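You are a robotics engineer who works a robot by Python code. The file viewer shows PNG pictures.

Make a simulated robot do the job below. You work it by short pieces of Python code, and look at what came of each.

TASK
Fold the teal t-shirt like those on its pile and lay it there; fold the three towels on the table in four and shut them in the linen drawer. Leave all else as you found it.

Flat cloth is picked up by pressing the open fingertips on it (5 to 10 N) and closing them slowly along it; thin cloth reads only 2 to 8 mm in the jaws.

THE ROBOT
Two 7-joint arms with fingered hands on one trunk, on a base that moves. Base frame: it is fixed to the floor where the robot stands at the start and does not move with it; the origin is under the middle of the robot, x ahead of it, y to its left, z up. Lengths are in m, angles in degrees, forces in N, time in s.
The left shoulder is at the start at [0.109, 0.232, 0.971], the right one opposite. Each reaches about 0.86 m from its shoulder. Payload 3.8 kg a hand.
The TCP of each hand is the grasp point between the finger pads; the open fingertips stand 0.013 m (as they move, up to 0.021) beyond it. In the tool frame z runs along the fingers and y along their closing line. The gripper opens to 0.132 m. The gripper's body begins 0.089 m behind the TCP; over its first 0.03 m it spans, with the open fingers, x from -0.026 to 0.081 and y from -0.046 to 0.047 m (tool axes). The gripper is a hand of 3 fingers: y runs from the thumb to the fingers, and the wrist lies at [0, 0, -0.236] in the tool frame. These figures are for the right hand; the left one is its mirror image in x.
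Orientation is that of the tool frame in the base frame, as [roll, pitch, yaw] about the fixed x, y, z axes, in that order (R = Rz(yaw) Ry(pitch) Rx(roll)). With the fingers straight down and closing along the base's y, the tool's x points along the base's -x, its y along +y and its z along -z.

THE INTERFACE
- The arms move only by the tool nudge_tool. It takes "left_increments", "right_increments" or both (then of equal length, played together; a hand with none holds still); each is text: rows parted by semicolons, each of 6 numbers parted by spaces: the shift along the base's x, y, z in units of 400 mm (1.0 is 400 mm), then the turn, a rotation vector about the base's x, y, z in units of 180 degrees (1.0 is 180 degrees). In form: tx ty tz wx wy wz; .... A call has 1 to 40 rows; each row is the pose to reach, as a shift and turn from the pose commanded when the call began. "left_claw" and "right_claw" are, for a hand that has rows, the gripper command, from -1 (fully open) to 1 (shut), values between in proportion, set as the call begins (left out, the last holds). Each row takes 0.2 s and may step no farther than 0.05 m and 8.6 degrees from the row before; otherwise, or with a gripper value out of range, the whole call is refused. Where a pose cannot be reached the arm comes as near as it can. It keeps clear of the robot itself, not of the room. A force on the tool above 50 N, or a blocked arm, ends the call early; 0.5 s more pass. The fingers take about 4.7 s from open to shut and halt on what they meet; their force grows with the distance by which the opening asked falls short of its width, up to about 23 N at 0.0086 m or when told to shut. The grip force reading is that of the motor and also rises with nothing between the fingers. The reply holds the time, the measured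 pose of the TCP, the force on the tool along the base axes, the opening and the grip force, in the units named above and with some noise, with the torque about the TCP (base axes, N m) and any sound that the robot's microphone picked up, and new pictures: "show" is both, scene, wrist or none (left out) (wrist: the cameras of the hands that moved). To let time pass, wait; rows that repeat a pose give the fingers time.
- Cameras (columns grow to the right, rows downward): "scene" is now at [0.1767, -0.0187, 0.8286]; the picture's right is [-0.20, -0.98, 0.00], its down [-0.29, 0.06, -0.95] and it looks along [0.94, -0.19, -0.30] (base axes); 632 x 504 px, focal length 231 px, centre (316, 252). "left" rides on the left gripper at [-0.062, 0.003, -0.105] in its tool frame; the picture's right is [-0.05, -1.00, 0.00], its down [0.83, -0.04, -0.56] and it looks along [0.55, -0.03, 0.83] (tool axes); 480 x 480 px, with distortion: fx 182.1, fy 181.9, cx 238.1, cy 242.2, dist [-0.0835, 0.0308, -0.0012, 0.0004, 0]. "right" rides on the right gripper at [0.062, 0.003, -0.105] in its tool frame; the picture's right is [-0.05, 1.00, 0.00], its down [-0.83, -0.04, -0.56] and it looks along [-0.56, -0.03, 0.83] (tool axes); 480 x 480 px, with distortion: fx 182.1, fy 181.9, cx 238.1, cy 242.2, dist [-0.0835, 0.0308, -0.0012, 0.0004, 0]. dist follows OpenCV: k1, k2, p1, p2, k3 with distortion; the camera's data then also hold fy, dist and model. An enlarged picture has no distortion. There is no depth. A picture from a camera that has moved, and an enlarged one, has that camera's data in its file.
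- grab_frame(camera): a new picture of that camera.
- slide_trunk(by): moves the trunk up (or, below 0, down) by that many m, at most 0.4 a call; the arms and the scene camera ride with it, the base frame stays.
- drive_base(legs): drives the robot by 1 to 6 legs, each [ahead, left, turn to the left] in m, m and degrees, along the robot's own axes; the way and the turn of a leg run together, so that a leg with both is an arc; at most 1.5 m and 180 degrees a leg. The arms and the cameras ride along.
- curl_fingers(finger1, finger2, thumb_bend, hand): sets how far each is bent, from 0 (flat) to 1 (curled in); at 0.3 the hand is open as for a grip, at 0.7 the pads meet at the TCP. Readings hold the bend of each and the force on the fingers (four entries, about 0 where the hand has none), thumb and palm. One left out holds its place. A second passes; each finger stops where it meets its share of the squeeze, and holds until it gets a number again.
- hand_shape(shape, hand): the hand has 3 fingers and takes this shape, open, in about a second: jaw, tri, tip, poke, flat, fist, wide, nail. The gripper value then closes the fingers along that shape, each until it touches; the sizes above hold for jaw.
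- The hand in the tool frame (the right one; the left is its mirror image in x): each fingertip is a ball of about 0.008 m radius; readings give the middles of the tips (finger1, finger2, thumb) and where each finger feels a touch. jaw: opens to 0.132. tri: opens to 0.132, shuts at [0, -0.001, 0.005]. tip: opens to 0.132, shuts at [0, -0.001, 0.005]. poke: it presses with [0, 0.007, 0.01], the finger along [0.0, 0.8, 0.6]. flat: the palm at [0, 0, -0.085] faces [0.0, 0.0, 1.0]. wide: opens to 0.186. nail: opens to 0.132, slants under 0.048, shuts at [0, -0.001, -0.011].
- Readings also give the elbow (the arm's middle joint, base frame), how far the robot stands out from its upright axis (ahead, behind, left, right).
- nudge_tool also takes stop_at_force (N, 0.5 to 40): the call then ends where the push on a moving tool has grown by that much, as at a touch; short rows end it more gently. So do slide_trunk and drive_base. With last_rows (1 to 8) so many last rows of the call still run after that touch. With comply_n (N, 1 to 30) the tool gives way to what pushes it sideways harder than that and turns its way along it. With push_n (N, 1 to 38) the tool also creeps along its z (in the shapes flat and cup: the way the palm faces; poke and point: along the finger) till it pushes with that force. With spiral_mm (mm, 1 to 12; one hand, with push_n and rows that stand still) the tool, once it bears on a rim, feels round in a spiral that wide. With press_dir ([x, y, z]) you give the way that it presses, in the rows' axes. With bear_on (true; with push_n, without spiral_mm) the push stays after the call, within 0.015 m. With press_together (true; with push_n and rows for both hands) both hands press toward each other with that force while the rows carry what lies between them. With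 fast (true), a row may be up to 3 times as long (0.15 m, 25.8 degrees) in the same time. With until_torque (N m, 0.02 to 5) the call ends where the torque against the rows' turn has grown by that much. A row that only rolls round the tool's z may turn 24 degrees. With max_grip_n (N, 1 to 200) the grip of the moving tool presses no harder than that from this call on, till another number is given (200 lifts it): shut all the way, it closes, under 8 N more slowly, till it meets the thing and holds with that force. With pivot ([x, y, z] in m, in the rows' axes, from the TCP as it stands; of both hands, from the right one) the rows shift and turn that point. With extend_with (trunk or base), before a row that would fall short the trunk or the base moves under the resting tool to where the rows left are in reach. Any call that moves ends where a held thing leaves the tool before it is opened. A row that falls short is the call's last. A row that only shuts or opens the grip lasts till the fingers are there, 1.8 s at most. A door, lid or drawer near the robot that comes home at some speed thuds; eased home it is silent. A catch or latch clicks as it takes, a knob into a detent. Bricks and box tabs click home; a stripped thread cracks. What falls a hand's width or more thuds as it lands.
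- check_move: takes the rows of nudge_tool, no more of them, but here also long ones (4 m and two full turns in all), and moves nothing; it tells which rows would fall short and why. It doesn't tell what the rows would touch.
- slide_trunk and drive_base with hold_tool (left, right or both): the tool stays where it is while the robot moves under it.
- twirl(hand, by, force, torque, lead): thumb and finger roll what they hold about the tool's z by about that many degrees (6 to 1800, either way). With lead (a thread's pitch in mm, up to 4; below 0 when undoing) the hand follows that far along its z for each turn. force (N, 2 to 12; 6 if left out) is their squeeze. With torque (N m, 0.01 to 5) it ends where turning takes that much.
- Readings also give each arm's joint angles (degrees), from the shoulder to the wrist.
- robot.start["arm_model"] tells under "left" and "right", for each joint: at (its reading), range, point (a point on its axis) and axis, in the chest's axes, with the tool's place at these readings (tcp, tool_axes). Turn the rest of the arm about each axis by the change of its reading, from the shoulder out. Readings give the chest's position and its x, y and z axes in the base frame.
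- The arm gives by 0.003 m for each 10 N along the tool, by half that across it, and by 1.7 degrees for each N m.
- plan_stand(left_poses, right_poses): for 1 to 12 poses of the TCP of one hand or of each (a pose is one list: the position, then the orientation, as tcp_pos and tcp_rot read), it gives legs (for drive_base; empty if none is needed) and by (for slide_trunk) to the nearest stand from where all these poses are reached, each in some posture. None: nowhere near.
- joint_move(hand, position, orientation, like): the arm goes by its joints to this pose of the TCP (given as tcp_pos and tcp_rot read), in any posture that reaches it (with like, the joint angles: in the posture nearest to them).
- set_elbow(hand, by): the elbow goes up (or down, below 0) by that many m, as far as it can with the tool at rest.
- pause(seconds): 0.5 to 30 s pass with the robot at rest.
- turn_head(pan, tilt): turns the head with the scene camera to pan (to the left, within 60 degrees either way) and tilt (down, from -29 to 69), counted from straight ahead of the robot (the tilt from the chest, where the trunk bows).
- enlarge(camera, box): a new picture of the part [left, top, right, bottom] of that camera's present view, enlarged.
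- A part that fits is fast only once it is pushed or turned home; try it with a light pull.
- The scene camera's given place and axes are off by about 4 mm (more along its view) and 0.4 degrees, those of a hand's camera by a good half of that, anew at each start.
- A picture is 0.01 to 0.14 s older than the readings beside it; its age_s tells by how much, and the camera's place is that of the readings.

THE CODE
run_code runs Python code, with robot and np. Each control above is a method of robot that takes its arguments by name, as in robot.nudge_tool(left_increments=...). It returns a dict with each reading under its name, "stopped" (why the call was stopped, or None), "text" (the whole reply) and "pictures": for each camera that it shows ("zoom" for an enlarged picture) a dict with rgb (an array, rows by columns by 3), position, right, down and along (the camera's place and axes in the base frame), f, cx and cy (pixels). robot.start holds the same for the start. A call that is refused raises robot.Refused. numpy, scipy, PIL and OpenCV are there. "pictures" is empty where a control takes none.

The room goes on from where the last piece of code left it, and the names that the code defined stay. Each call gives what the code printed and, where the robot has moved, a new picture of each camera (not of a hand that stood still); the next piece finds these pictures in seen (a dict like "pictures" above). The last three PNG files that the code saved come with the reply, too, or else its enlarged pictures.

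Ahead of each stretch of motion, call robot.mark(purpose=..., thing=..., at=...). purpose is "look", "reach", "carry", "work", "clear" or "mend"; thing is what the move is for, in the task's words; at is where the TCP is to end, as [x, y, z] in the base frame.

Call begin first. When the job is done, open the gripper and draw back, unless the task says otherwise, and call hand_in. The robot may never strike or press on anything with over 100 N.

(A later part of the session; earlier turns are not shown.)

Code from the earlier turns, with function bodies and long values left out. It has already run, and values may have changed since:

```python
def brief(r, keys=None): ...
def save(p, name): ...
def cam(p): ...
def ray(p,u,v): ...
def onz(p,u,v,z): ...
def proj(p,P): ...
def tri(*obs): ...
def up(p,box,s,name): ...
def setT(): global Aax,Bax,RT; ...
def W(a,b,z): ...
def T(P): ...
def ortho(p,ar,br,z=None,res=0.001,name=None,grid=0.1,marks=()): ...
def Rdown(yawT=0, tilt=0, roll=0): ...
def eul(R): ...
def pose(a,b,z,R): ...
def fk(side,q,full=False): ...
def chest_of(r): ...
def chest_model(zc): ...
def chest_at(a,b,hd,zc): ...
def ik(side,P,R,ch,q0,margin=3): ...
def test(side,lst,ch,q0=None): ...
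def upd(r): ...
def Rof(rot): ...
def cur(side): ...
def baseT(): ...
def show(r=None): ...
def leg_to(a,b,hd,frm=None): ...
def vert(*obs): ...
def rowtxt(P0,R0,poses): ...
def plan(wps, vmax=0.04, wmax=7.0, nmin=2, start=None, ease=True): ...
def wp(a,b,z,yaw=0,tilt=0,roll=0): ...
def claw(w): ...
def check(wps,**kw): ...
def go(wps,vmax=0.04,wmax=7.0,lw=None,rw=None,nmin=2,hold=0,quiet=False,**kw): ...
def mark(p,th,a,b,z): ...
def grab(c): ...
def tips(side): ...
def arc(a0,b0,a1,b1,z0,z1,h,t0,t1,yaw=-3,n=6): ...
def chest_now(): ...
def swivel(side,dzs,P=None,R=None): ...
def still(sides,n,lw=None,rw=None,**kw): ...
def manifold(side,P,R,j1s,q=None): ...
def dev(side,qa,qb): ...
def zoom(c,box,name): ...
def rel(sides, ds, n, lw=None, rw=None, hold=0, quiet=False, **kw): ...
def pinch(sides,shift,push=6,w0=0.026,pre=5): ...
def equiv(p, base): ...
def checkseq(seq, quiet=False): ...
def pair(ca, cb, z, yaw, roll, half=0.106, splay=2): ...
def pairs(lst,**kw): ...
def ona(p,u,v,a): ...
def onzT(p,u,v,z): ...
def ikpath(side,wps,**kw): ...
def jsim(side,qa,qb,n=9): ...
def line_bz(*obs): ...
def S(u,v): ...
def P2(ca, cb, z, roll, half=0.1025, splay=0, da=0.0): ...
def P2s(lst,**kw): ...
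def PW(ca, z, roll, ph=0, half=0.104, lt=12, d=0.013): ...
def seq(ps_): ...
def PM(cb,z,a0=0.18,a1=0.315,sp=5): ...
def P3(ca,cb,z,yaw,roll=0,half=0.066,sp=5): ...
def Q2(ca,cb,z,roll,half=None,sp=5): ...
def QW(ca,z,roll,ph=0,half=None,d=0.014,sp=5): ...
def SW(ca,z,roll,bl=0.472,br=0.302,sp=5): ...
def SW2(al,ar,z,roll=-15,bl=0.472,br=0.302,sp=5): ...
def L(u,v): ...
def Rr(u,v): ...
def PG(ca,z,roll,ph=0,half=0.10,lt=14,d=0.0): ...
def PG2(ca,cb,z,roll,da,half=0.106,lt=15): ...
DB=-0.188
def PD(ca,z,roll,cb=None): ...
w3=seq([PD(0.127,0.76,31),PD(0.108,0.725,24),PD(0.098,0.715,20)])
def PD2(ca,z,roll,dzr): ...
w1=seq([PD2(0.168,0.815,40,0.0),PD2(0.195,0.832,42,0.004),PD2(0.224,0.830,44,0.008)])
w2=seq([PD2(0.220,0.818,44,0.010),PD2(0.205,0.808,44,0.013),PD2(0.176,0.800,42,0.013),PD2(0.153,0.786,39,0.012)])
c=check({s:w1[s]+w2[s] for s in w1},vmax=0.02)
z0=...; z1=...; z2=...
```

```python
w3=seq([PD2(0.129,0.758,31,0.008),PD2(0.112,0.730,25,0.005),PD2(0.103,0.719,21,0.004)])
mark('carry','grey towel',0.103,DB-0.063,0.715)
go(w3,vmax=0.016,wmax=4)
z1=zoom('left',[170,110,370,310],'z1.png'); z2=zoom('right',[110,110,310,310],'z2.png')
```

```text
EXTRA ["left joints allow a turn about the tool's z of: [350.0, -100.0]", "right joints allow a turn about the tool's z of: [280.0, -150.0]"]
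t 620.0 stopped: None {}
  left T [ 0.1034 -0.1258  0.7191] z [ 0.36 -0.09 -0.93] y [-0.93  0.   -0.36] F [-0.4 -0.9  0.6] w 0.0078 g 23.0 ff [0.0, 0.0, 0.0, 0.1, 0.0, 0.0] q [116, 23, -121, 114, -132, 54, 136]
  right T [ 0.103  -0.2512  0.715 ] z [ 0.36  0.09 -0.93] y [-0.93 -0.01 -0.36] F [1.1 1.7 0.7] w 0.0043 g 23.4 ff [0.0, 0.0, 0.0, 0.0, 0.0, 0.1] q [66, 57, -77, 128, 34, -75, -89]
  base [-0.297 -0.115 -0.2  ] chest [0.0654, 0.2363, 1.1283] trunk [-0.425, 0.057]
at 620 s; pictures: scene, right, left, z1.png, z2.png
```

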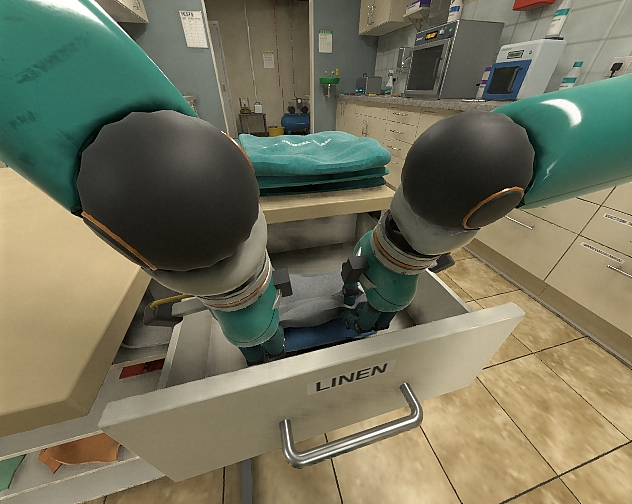

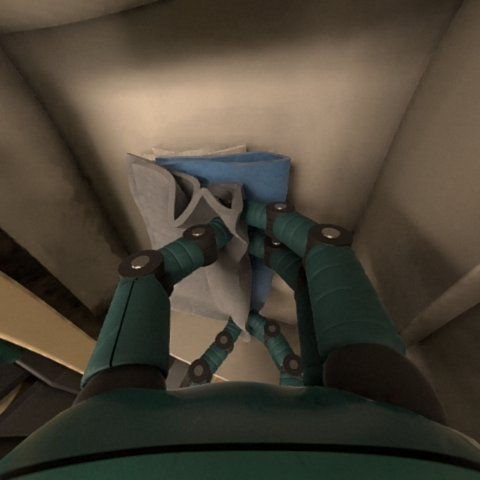

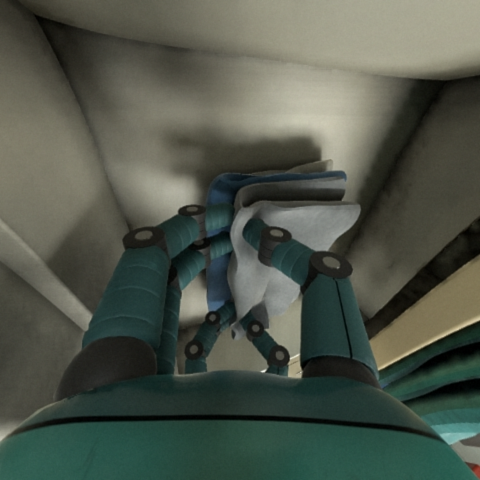

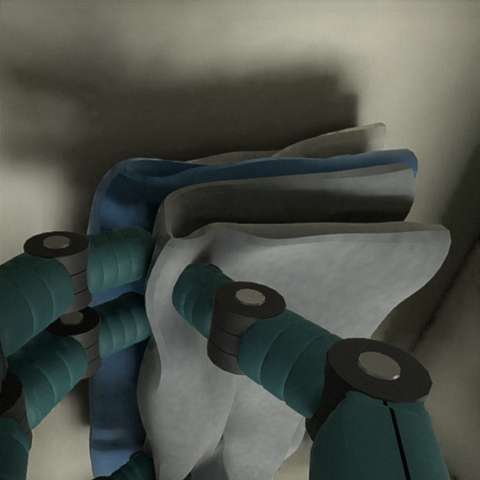

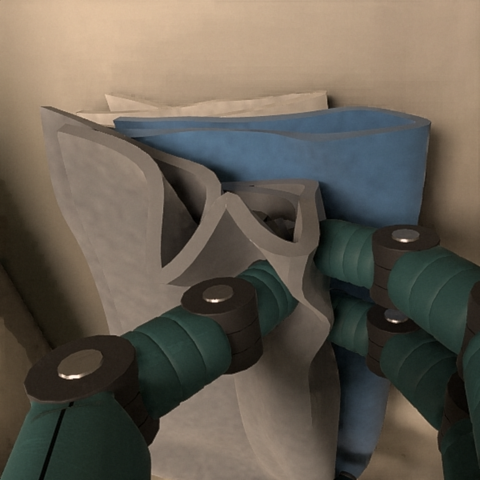

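```python
go(seq([PD2(0.095,0.714,18,0.003)]),vmax=0.012,wmax=3,quiet=True)
mark('clear','grey towel',0.11,DB-0.075,0.86)
go(seq([PD2(0.092,0.719,15,0.003)]),nmin=5,lw=0.034,rw=0.034,quiet=True)
w=seq([P3(0.078,DB,0.733,90,8,half=0.064),P3(0.078,DB,0.775,90,6,half=0.066),P3(0.10,DB,0.86,90,6,half=0.075,sp=3)])
go(w,vmax=0.025)
ps=grab('scene'); pl=grab('left'); pr=grab('right')
z0=zoom('scene',[215,235,395,365],'z0.png'); z1=zoom('left',[170,110,330,270],'z1.png'); z2=zoom('right',[150,110,310,270],'z2.png')
```

```text
EXTRA ["left joints allow a turn about the tool's z of: [350.0, -100.0]", "right joints allow a turn about the tool's z of: [290.0, -140.0]"]
EXTRA ["left joints allow a turn about the tool's z of: [350.0, -110.0]", "right joints allow a turn about the tool's z of: [310.0, -140.0]"]
EXTRA ["left joints allow a turn about the tool's z of: [270.0, -70.0]", "right joints allow a turn about the tool's z of: [270.0, -70.0]"]
t 625.0 stopped: None {}
  left T [ 0.0992 -0.1134  0.8599] z [ 0.11 -0.06 -0.99] y [-0.99 -0.   -0.11] F [-0.6 -0.3  0. ] w 0.0343 g 0.0 ff [0.0, 0.0, 0.0, 0.0, 0.0, 0.1] q [133, 38, -113, 117, -86, 49, 101]
  right T [ 0.0995 -0.2631  0.8601] z [ 0.1   0.06 -0.99] y [-0.99  0.   -0.1 ] F [ 0.2  0.7 -0.2] w 0.0354 g 0.0 ff [0.1, 0.0, 0.0, 0.1, 0.0, 0.0] q [84, 65, -64, 130, 78, -85, -97]
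  base [-0.297 -0.115 -0.2  ] chest [0.065, 0.2364, 1.1289] trunk [-0.425, 0.057]
at 625 s; pictures: scene, right, left, z0.png, z1.png, z2.png
```

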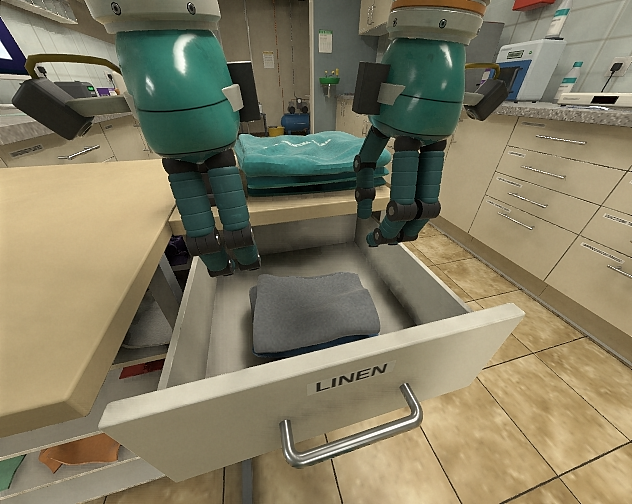

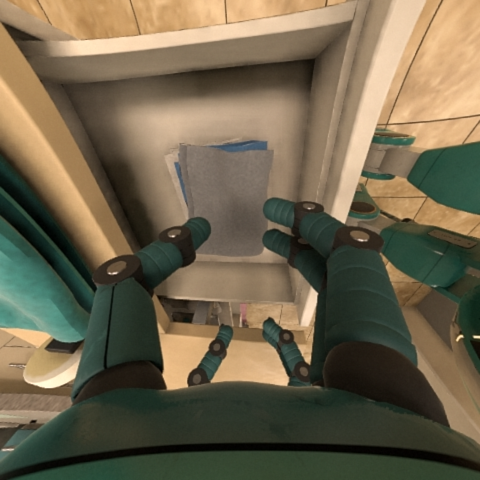

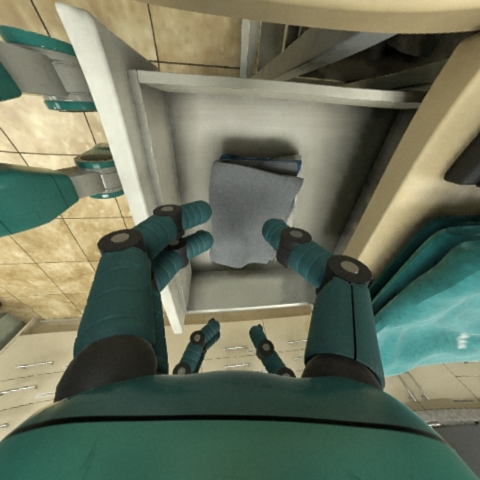

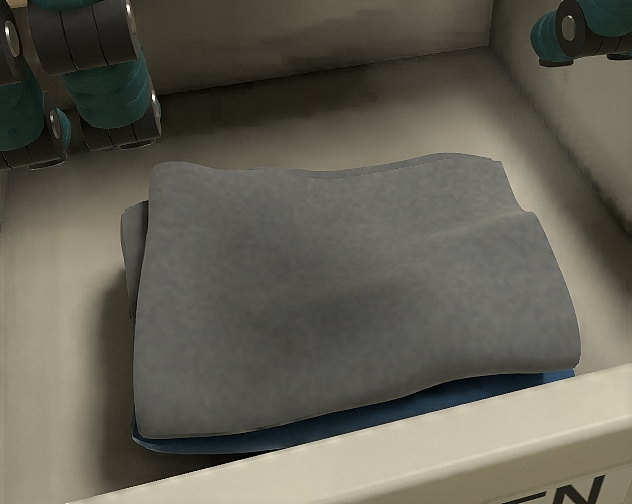

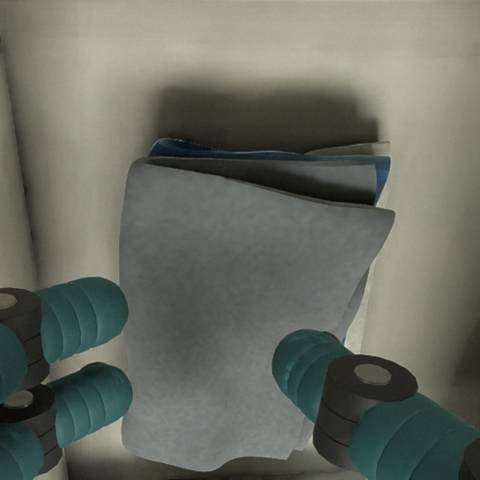

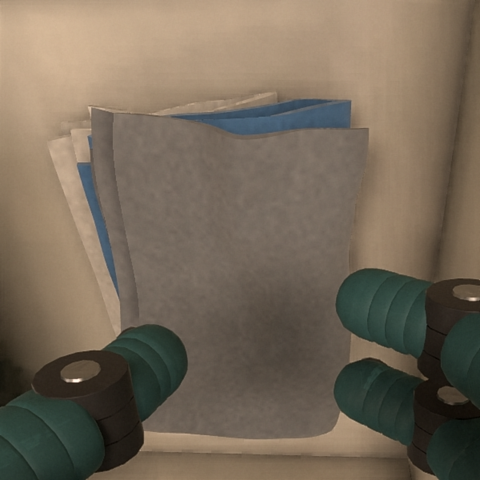

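```python
for n,o in [('far-left',((z0,155,163),(z1,395,211))),('near-left',((z0,137,430),(z1,135,160))),('far-right',((z0,498,162),(z2,113,112))),('near-right',((z0,579,355),(z2,368,129))),('bump',((z0,532,211),(z2,235,134)))]:
    X,e=tri(*o); print(n,T(X).round(3),e)
print('countertop underside',[ona(ps,u,v,0.258).round(3) for u,v in [(172,234),(398,207)]])
wr=[wp(0.04,-0.265,0.85,50,2,0),wp(-0.03,-0.25,0.83,5,8),wp(-0.035,-0.24,0.755,0,10),wp(0.10,-0.23,0.752,0,35),wp(0.25,-0.22,0.745,0,55)]
ikpath('right',wr); c=check({'right':wr})
```

```text
far-left [ 0.207 -0.119  0.722] [0.003, 0.003]
near-left [ 0.084 -0.104  0.698] [0.0, 0.0]
far-right [ 0.183 -0.295  0.705] [0.0022, 0.0022]
near-right [ 0.069 -0.282  0.698] [0.0021, 0.0021]
bump [ 0.126 -0.286  0.724] [0.0036, 0.0036]
countertop underside [array([0.258, 0.001, 0.794]), array([ 0.258, -0.402,  0.793])]
   ([84, 65, -64, 130, 78, -86, -94], np.float64(0.0))
   ([82, 65, -64, 134, 78, -88, -73], np.float64(0.0))
   ([80, 64, -63, 137, 79, -90, -50], np.float64(0.0))
   ([60, 50, -42, 141, 71, -112, -32], np.float64(0.008))
   ([64, 47, -50, 141, 70, -112, -6], np.float64(0.023))
   ([49, 41, -58, 141, 40, -112, -1], np.float64(0.014))
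   ([41, 40, -56, 139, 12, -106, -14], np.float64(0.0))
   ([46, 40, -57, 124, 0, -89, -15], np.float64(0.0))
   ([50, 38, -58, 110, -10, -76, -12], np.float64(0.0))
   ([50, 38, -58, 110, -10, -76, -12], np.float64(0.0))
25 rows: right hand would fall short: row 10, 11, 12, 13, 14, 15, 16, 17, 18, 19 (row 10: joint 4, 6 at its end (1 is at the shoulder); short by 0.003 m and 2.0 degrees; another posture of the arm reaches the last pose; with extend_with the robot looks for a place from which the rows are in reach)
right fingertips at the last pose, as now bent (base frame): [[0.52, -0.029, 0.732], [0.533, -0.034, 0.752], [0.507, -0.078, 0.742]]
at 625 s; pictures: scene
```

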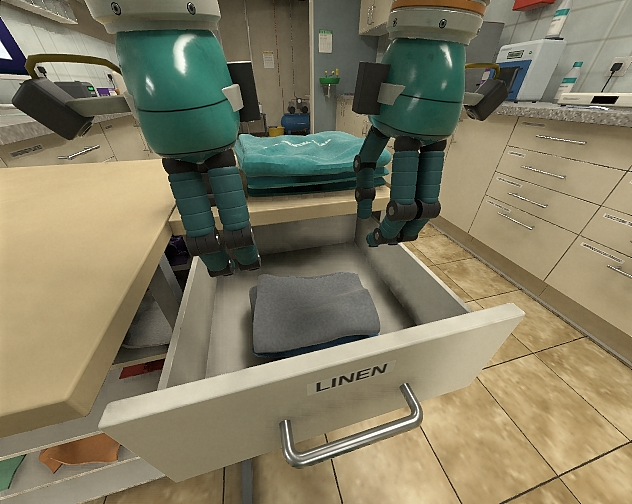

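```python
mark('reach','linen drawer',-0.04,-0.22,0.755)
r=upd(robot.drive_base(legs=[[-0.15,0,0]])); show(r)
wr=[wp(-0.052,-0.25,0.85,55,4,0),wp(-0.055,-0.225,0.81,15,14),wp(-0.045,-0.21,0.752,0,22)]
wl=[wp(-0.05,-0.07,0.90,70,0,-4),wp(-0.05,0.0,0.95,45,0,0),wp(-0.05,0.06,0.98,25,0,0)]
w2=[wp(0.10,-0.21,0.75,0,42),wp(0.25,-0.21,0.742,0,58)]
ikpath('right',wr+w2); c=check({'right':wr+w2,'left':wl+[wl[-1]]*2})
```

```text
t 626.7 stopped: None {}
  left T [-0.0538 -0.1125  0.8605] z [ 0.1  -0.06 -0.99] y [-0.99 -0.01 -0.1 ] F [-0.2 -0.2 -0.2] w 0.0343 g 0.0 ff [0.0, 0.0, 0.1, 0.1, 0.0, 0.1] q [133, 37, -113, 116, -85, 49, 101]
  right T [-0.0529 -0.2623  0.8603] z [ 0.1   0.06 -0.99] y [-0.99  0.   -0.1 ] F [ 0.3  0.6 -0.1] w 0.0354 g 0.1 ff [0.0, 0.0, 0.1, 0.1, 0.1, 0.1] q [84, 65, -64, 130, 78, -85, -97]
  base [-0.447 -0.116  0.1  ] chest [-0.0773, 0.2923, 1.1289] trunk [-0.426, 0.056]
   ([84, 65, -64, 130, 78, -86, -94], np.float64(0.0))
   ([83, 63, -63, 127, 79, -87, -77], np.float64(0.0))
   ([82, 61, -63, 127, 77, -87, -58], np.float64(0.0))
   ([78, 59, -63, 130, 68, -87, -35], np.float64(0.0))
   ([73, 53, -65, 132, 54, -90, -12], np.float64(0.0))
   ([67, 46, -72, 127, 31, -92, 2], np.float64(0.0))
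   ([71, 44, -73, 110, 18, -78, -2], np.float64(0.0))
   ([73, 38, -74, 88, 7, -63, -2], np.float64(0.0))
   ([74, 34, -74, 76, 2, -55, 0], np.float64(0.0))
25 rows: every row is in reach
left fingertips at the last pose, as now bent (base frame): [[0.347, 0.342, 0.975], [0.323, 0.341, 0.975], [0.338, 0.29, 0.976]]
right fingertips at the last pose, as now bent (base frame): [[0.525, -0.02, 0.729], [0.537, -0.025, 0.749], [0.511, -0.069, 0.739]]
at 627 s; pictures: scene, right, left
```

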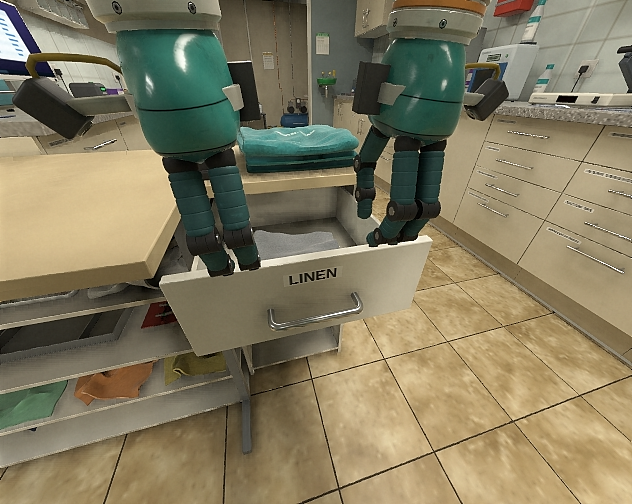

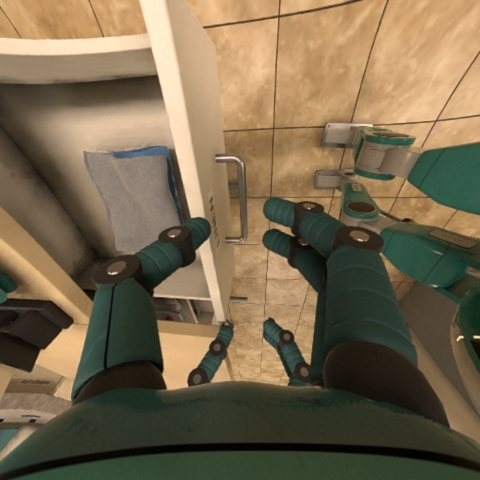

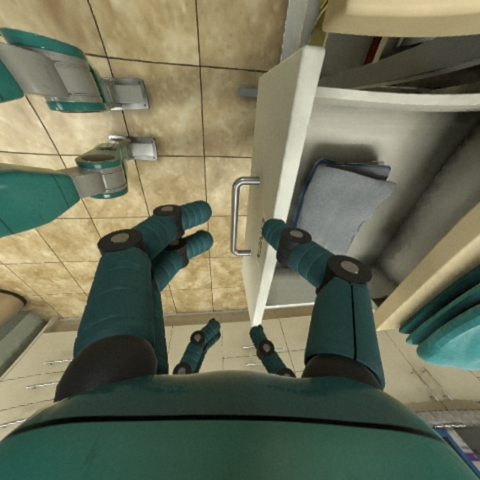

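```python
wl=[wp(-0.053,-0.07,0.89,90,-2,-5),wp(-0.05,-0.02,0.93,90,0,-3),wp(-0.05,0.02,0.95,90,0,0)]
c=check({'right':wr,'left':wl})
if 'every row' in c['text']:
    mark('reach','linen drawer',-0.045,-0.21,0.752)
    go({'right':wr,'left':wl},rw=0.008)
    mark('work','linen drawer',0.215,-0.21,0.744)
    go({'right':[wp(-0.02,-0.21,0.752,0,25),wp(0.10,-0.21,0.749,0,42),wp(0.215,-0.21,0.744,0,55)]},vmax=0.016)
```

```text
14 rows: every row is in reach
left fingertips at the last pose, as now bent (base frame): [[0.303, 0.3, 0.945], [0.294, 0.277, 0.945], [0.346, 0.27, 0.946]]
right fingertips at the last pose, as now bent (base frame): [[0.244, 0.09, 0.742], [0.264, 0.082, 0.751], [0.235, 0.039, 0.748]]
EXTRA ["left joints allow a turn about the tool's z of: [250.0, -110.0]", "right joints allow a turn about the tool's z of: [240.0, -240.0]"]
t 630.1 stopped: None {}
  left T [-0.0502  0.0201  0.9497] z [-0. -0. -1.] y [-1.  0.  0.] F [-0.4  0.2 -0.3] w 0.0343 g 0.1 ff [0.1, 0.0, 0.1, 0.0, 0.0, 0.0] q [138, 64, -113, 123, -69, 64, 74]
  right T [-0.0451 -0.2098  0.7516] z [ 0.38  0.   -0.93] y [0. 1. 0.] F [ 0.4  0.8 -0.4] w 0.0083 g 0.0 ff [0.0, 0.0, 0.0, 0.0, 0.1, 0.1] q [68, 46, -71, 127, 36, -92, 2]
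  base [-0.447 -0.116  0.1  ] chest [-0.0771, 0.2923, 1.1296] trunk [-0.426, 0.056]
EXTRA ['right_touch: [-, [-0.0162, 0.0105, 0.0132], -]', "right joints allow a turn about the tool's z of: [230.0, -230.0]"]
t 633.9 stopped: None {}
  left T [-0.0506  0.0201  0.9498] z [-0. -0. -1.] y [-1.  0.  0.] F [-0.5  0.4 -0.4] w 0.0343 g 0.0 ff [0.0, 0.1, 0.0, 0.0, 0.0, 0.0] q [139, 64, -113, 123, -69, 64, 75]
  right T [ 0.2091 -0.2088  0.7412] z [ 0.81  0.   -0.58] y [-0.  1. -0.] F [-9.9  1.1 -2.2] w 0.0087 g 0.0 ff [0.0, 11.1, 0.0, 0.0, 0.0, 0.0] q [72, 37, -74, 86, 5, -62, -1]
  base [-0.447 -0.116  0.1  ] chest [-0.0775, 0.2926, 1.1289] trunk [-0.426, 0.056]
at 634 s; pictures: scene, right, left
```

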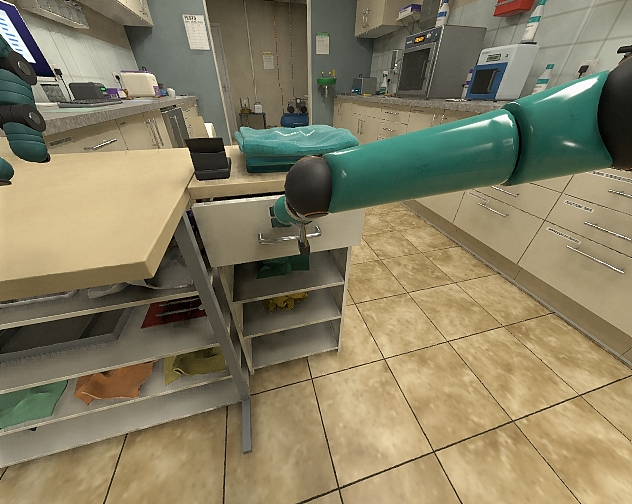

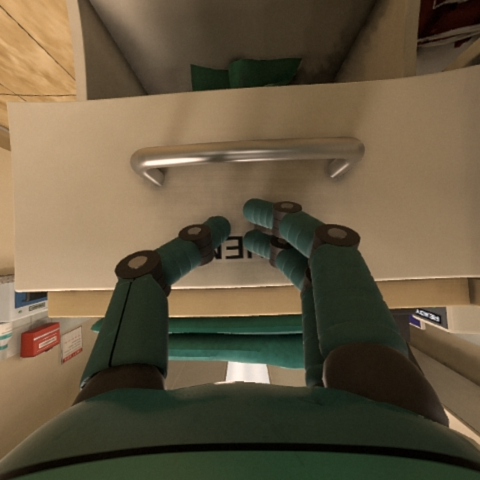

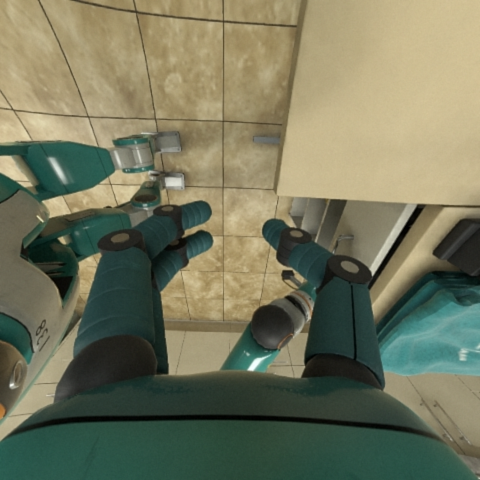

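```python
mark('work','linen drawer',0.251,-0.21,0.742)
r=rel(['right'],{'right':(0.056,0,0)},12,stop_at_force=9)
print(r['text'][:300])
print([l for l in r['text'].split('\n') if 'sound' in l or 'click' in l or 'thud' in l])
```

```text
EXTRA ['right_touch: [-, [-0.0164, 0.0103, 0.014], -]', 'heard: thud', "stopped in row 11 (right hand): the force on the tool changed by as much as was asked; the commanded pose now lies on the row's line, as far along as the tool got"]
t 636.7 stopped: stopped in row 11 (right hand): the force on the tool changed by as much as was asked; the commanded pose now lies on the row's line, as far along as the tool got {'heard': 'thud'}
  left T [-0.0508  0.0202  0.9495] z [-0. -0. -1.] y [-1.  0.  0.] F [-0.4  0.3 -0.2] w 0.0343 g 0.0 ff [0.0, 0.0, 0.0, 0.1, 0.1, 0.0] q [139, 64, -113, 123, -69, 64, 75]
  right T [ 0.2501 -0.207   0.74  ] z [ 0.81  0.01 -0.58] y [-0.01  1.   -0.  ] F [-5.  -0.8  2.2] w 0.0083 g 0.1 ff [0.1, 6.6, 0.0, 0.1, 0.0, 0.0] q [75, 34, -73, 75, 7, -55, -4]
  base [-0.447 -0.116  0.1  ] chest [-0.0776, 0.2926, 1.1291] trunk [-0.426, 0.056]
t: 636.7
left_tcp_pos: [0.3211, 0.2803, 0.9495]
left_tcp_rot: [179.8, -0.2, -111.4]
left_contact_force: [-0.3, 0.4, -0.2]
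left_moment: [-0.07, -0.05, -0.01]
left_gripper_width: 0.0343
left_grasp_force: 0.0
left_shape: jaw
left_bend: [0.6, 0.6, 0.6]
left_finger forces: [0.0, 0.0, 0.0, 0.1, 0.1, 0.0]

['heard: thud']
at 637 s; pictures: scene, right
```

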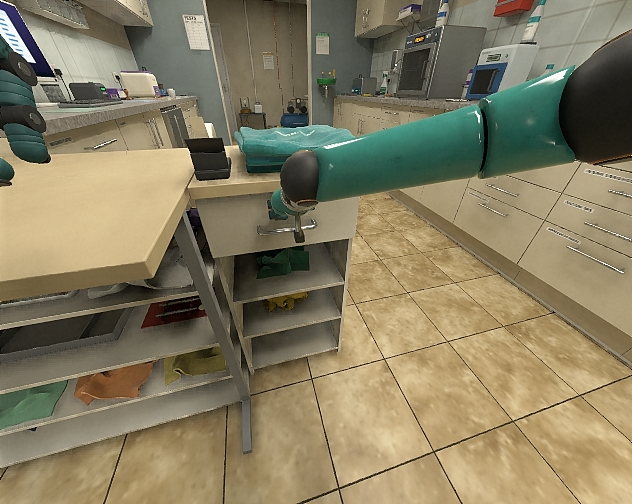

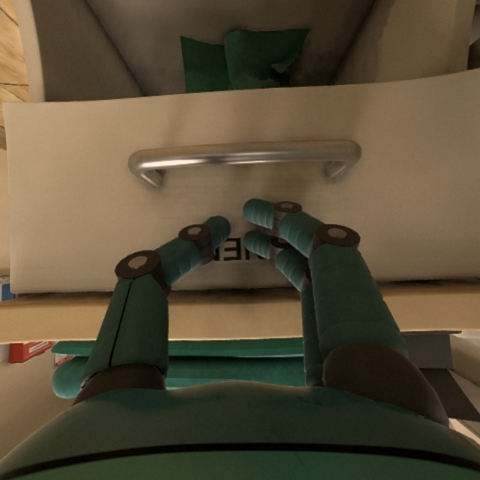

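```python
wr=[wp(0.17,-0.225,0.775,0,48),wp(0.05,-0.29,0.90,0,18),wp(0.03,-0.33,0.98,0,5)]
c=check({'right':wr})
if 'every row' in c['text']:
    mark('clear','linen drawer',0.03,-0.33,0.98)
    go({'right':wr},rw=0.08)
    ps=grab('scene'); pl=grab('left'); pr=grab('right')
    z0=zoom('scene',[170,110,390,290],'z0.png'); z1=zoom('left',[270,170,480,380],'z1.png')
```

```text
10 rows: every row is in reach
right fingertips at the last pose, as now bent (base frame): [[0.264, -0.061, 0.974], [0.286, -0.069, 0.976], [0.266, -0.088, 0.976]]
EXTRA ["right joints allow a turn about the tool's z of: [200.0, -140.0]"]
t 639.1 stopped: None {}
  left T [-0.05    0.0201  0.9493] z [-0. -0. -1.] y [-1.  0.  0.] F [-0.5  0.2  0. ] w 0.0343 g 0.0 ff [0.0, 0.0, 0.1, 0.0, 0.0, 0.0] q [139, 64, -113, 123, -69, 64, 75]
  right T [ 0.0313 -0.3303  0.9793] z [ 0.08 -0.   -1.  ] y [-0.  1. -0.] F [ 0.4  0.6 -0.4] w 0.0792 g 0.0 ff [0.0, 0.0, 0.1, 0.0, 0.0, 0.1] q [91, 69, -50, 111, 92, -101, -28]
  base [-0.447 -0.116  0.1  ] chest [-0.0767, 0.2923, 1.129] trunk [-0.426, 0.056]
at 639 s; pictures: scene, right, z0.png, z1.png
```

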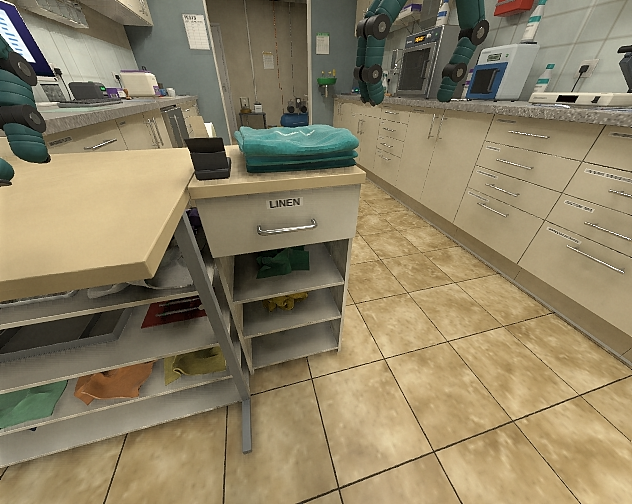

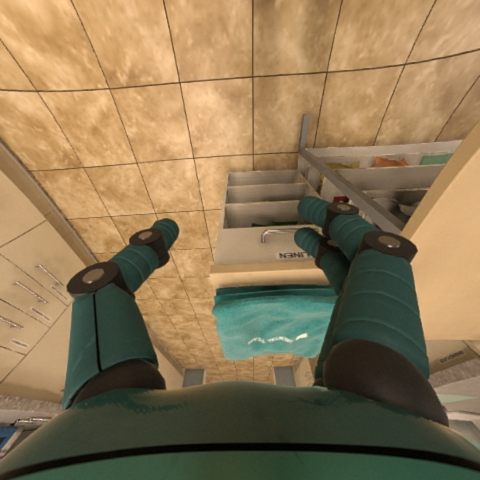

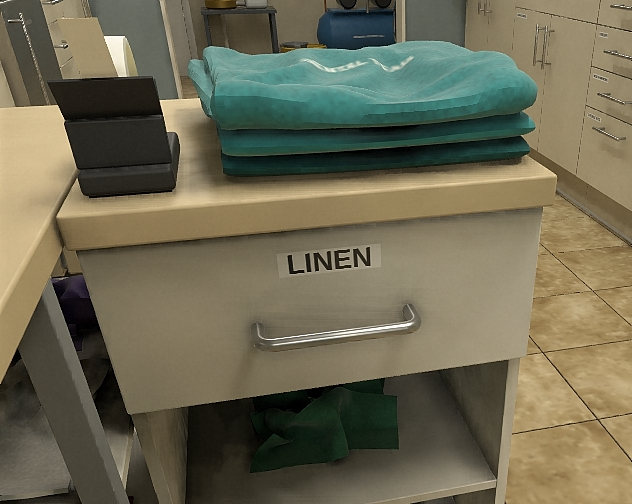

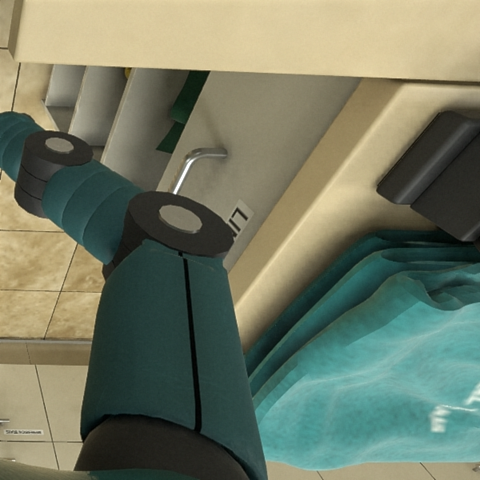

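```python
z2=zoom('right',[190,190,350,370],'z2.png')
X,e=tri((z0,257,331),(z1,225,154)); print('post base',T(X).round(3),e)
X,e=tri((z0,527,355),(pr,219,229)); print('panel bottom right',T(X).round(3),e)
X,e=tri((z0,556,176),(pr,210,273)); print('counter corner',T(X).round(3),e)
print(ona(z0,257,331,0.27))
z3=zoom('scene',[0,130,260,330],'z3.png')
```

```text
post base [ 0.277 -0.13   0.693] [0.0005, 0.0005]
panel bottom right [ 0.264 -0.396  0.633] [0.0016, 0.0016]
counter corner [ 0.251 -0.399  0.818] [0.0025, 0.0025]
[ 0.27       -0.12998963  0.69699236]
at 639 s; pictures: z2.png, z3.png
```

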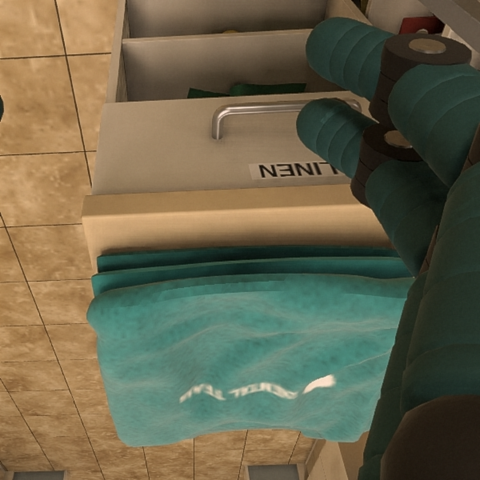

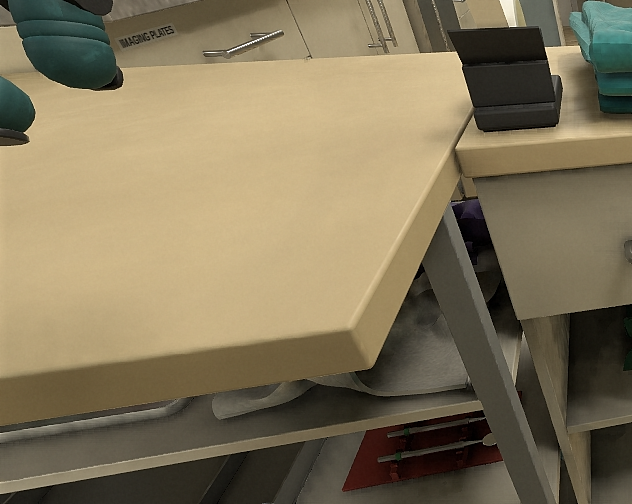

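Request:
hand_in()

```text
Handed in.
```

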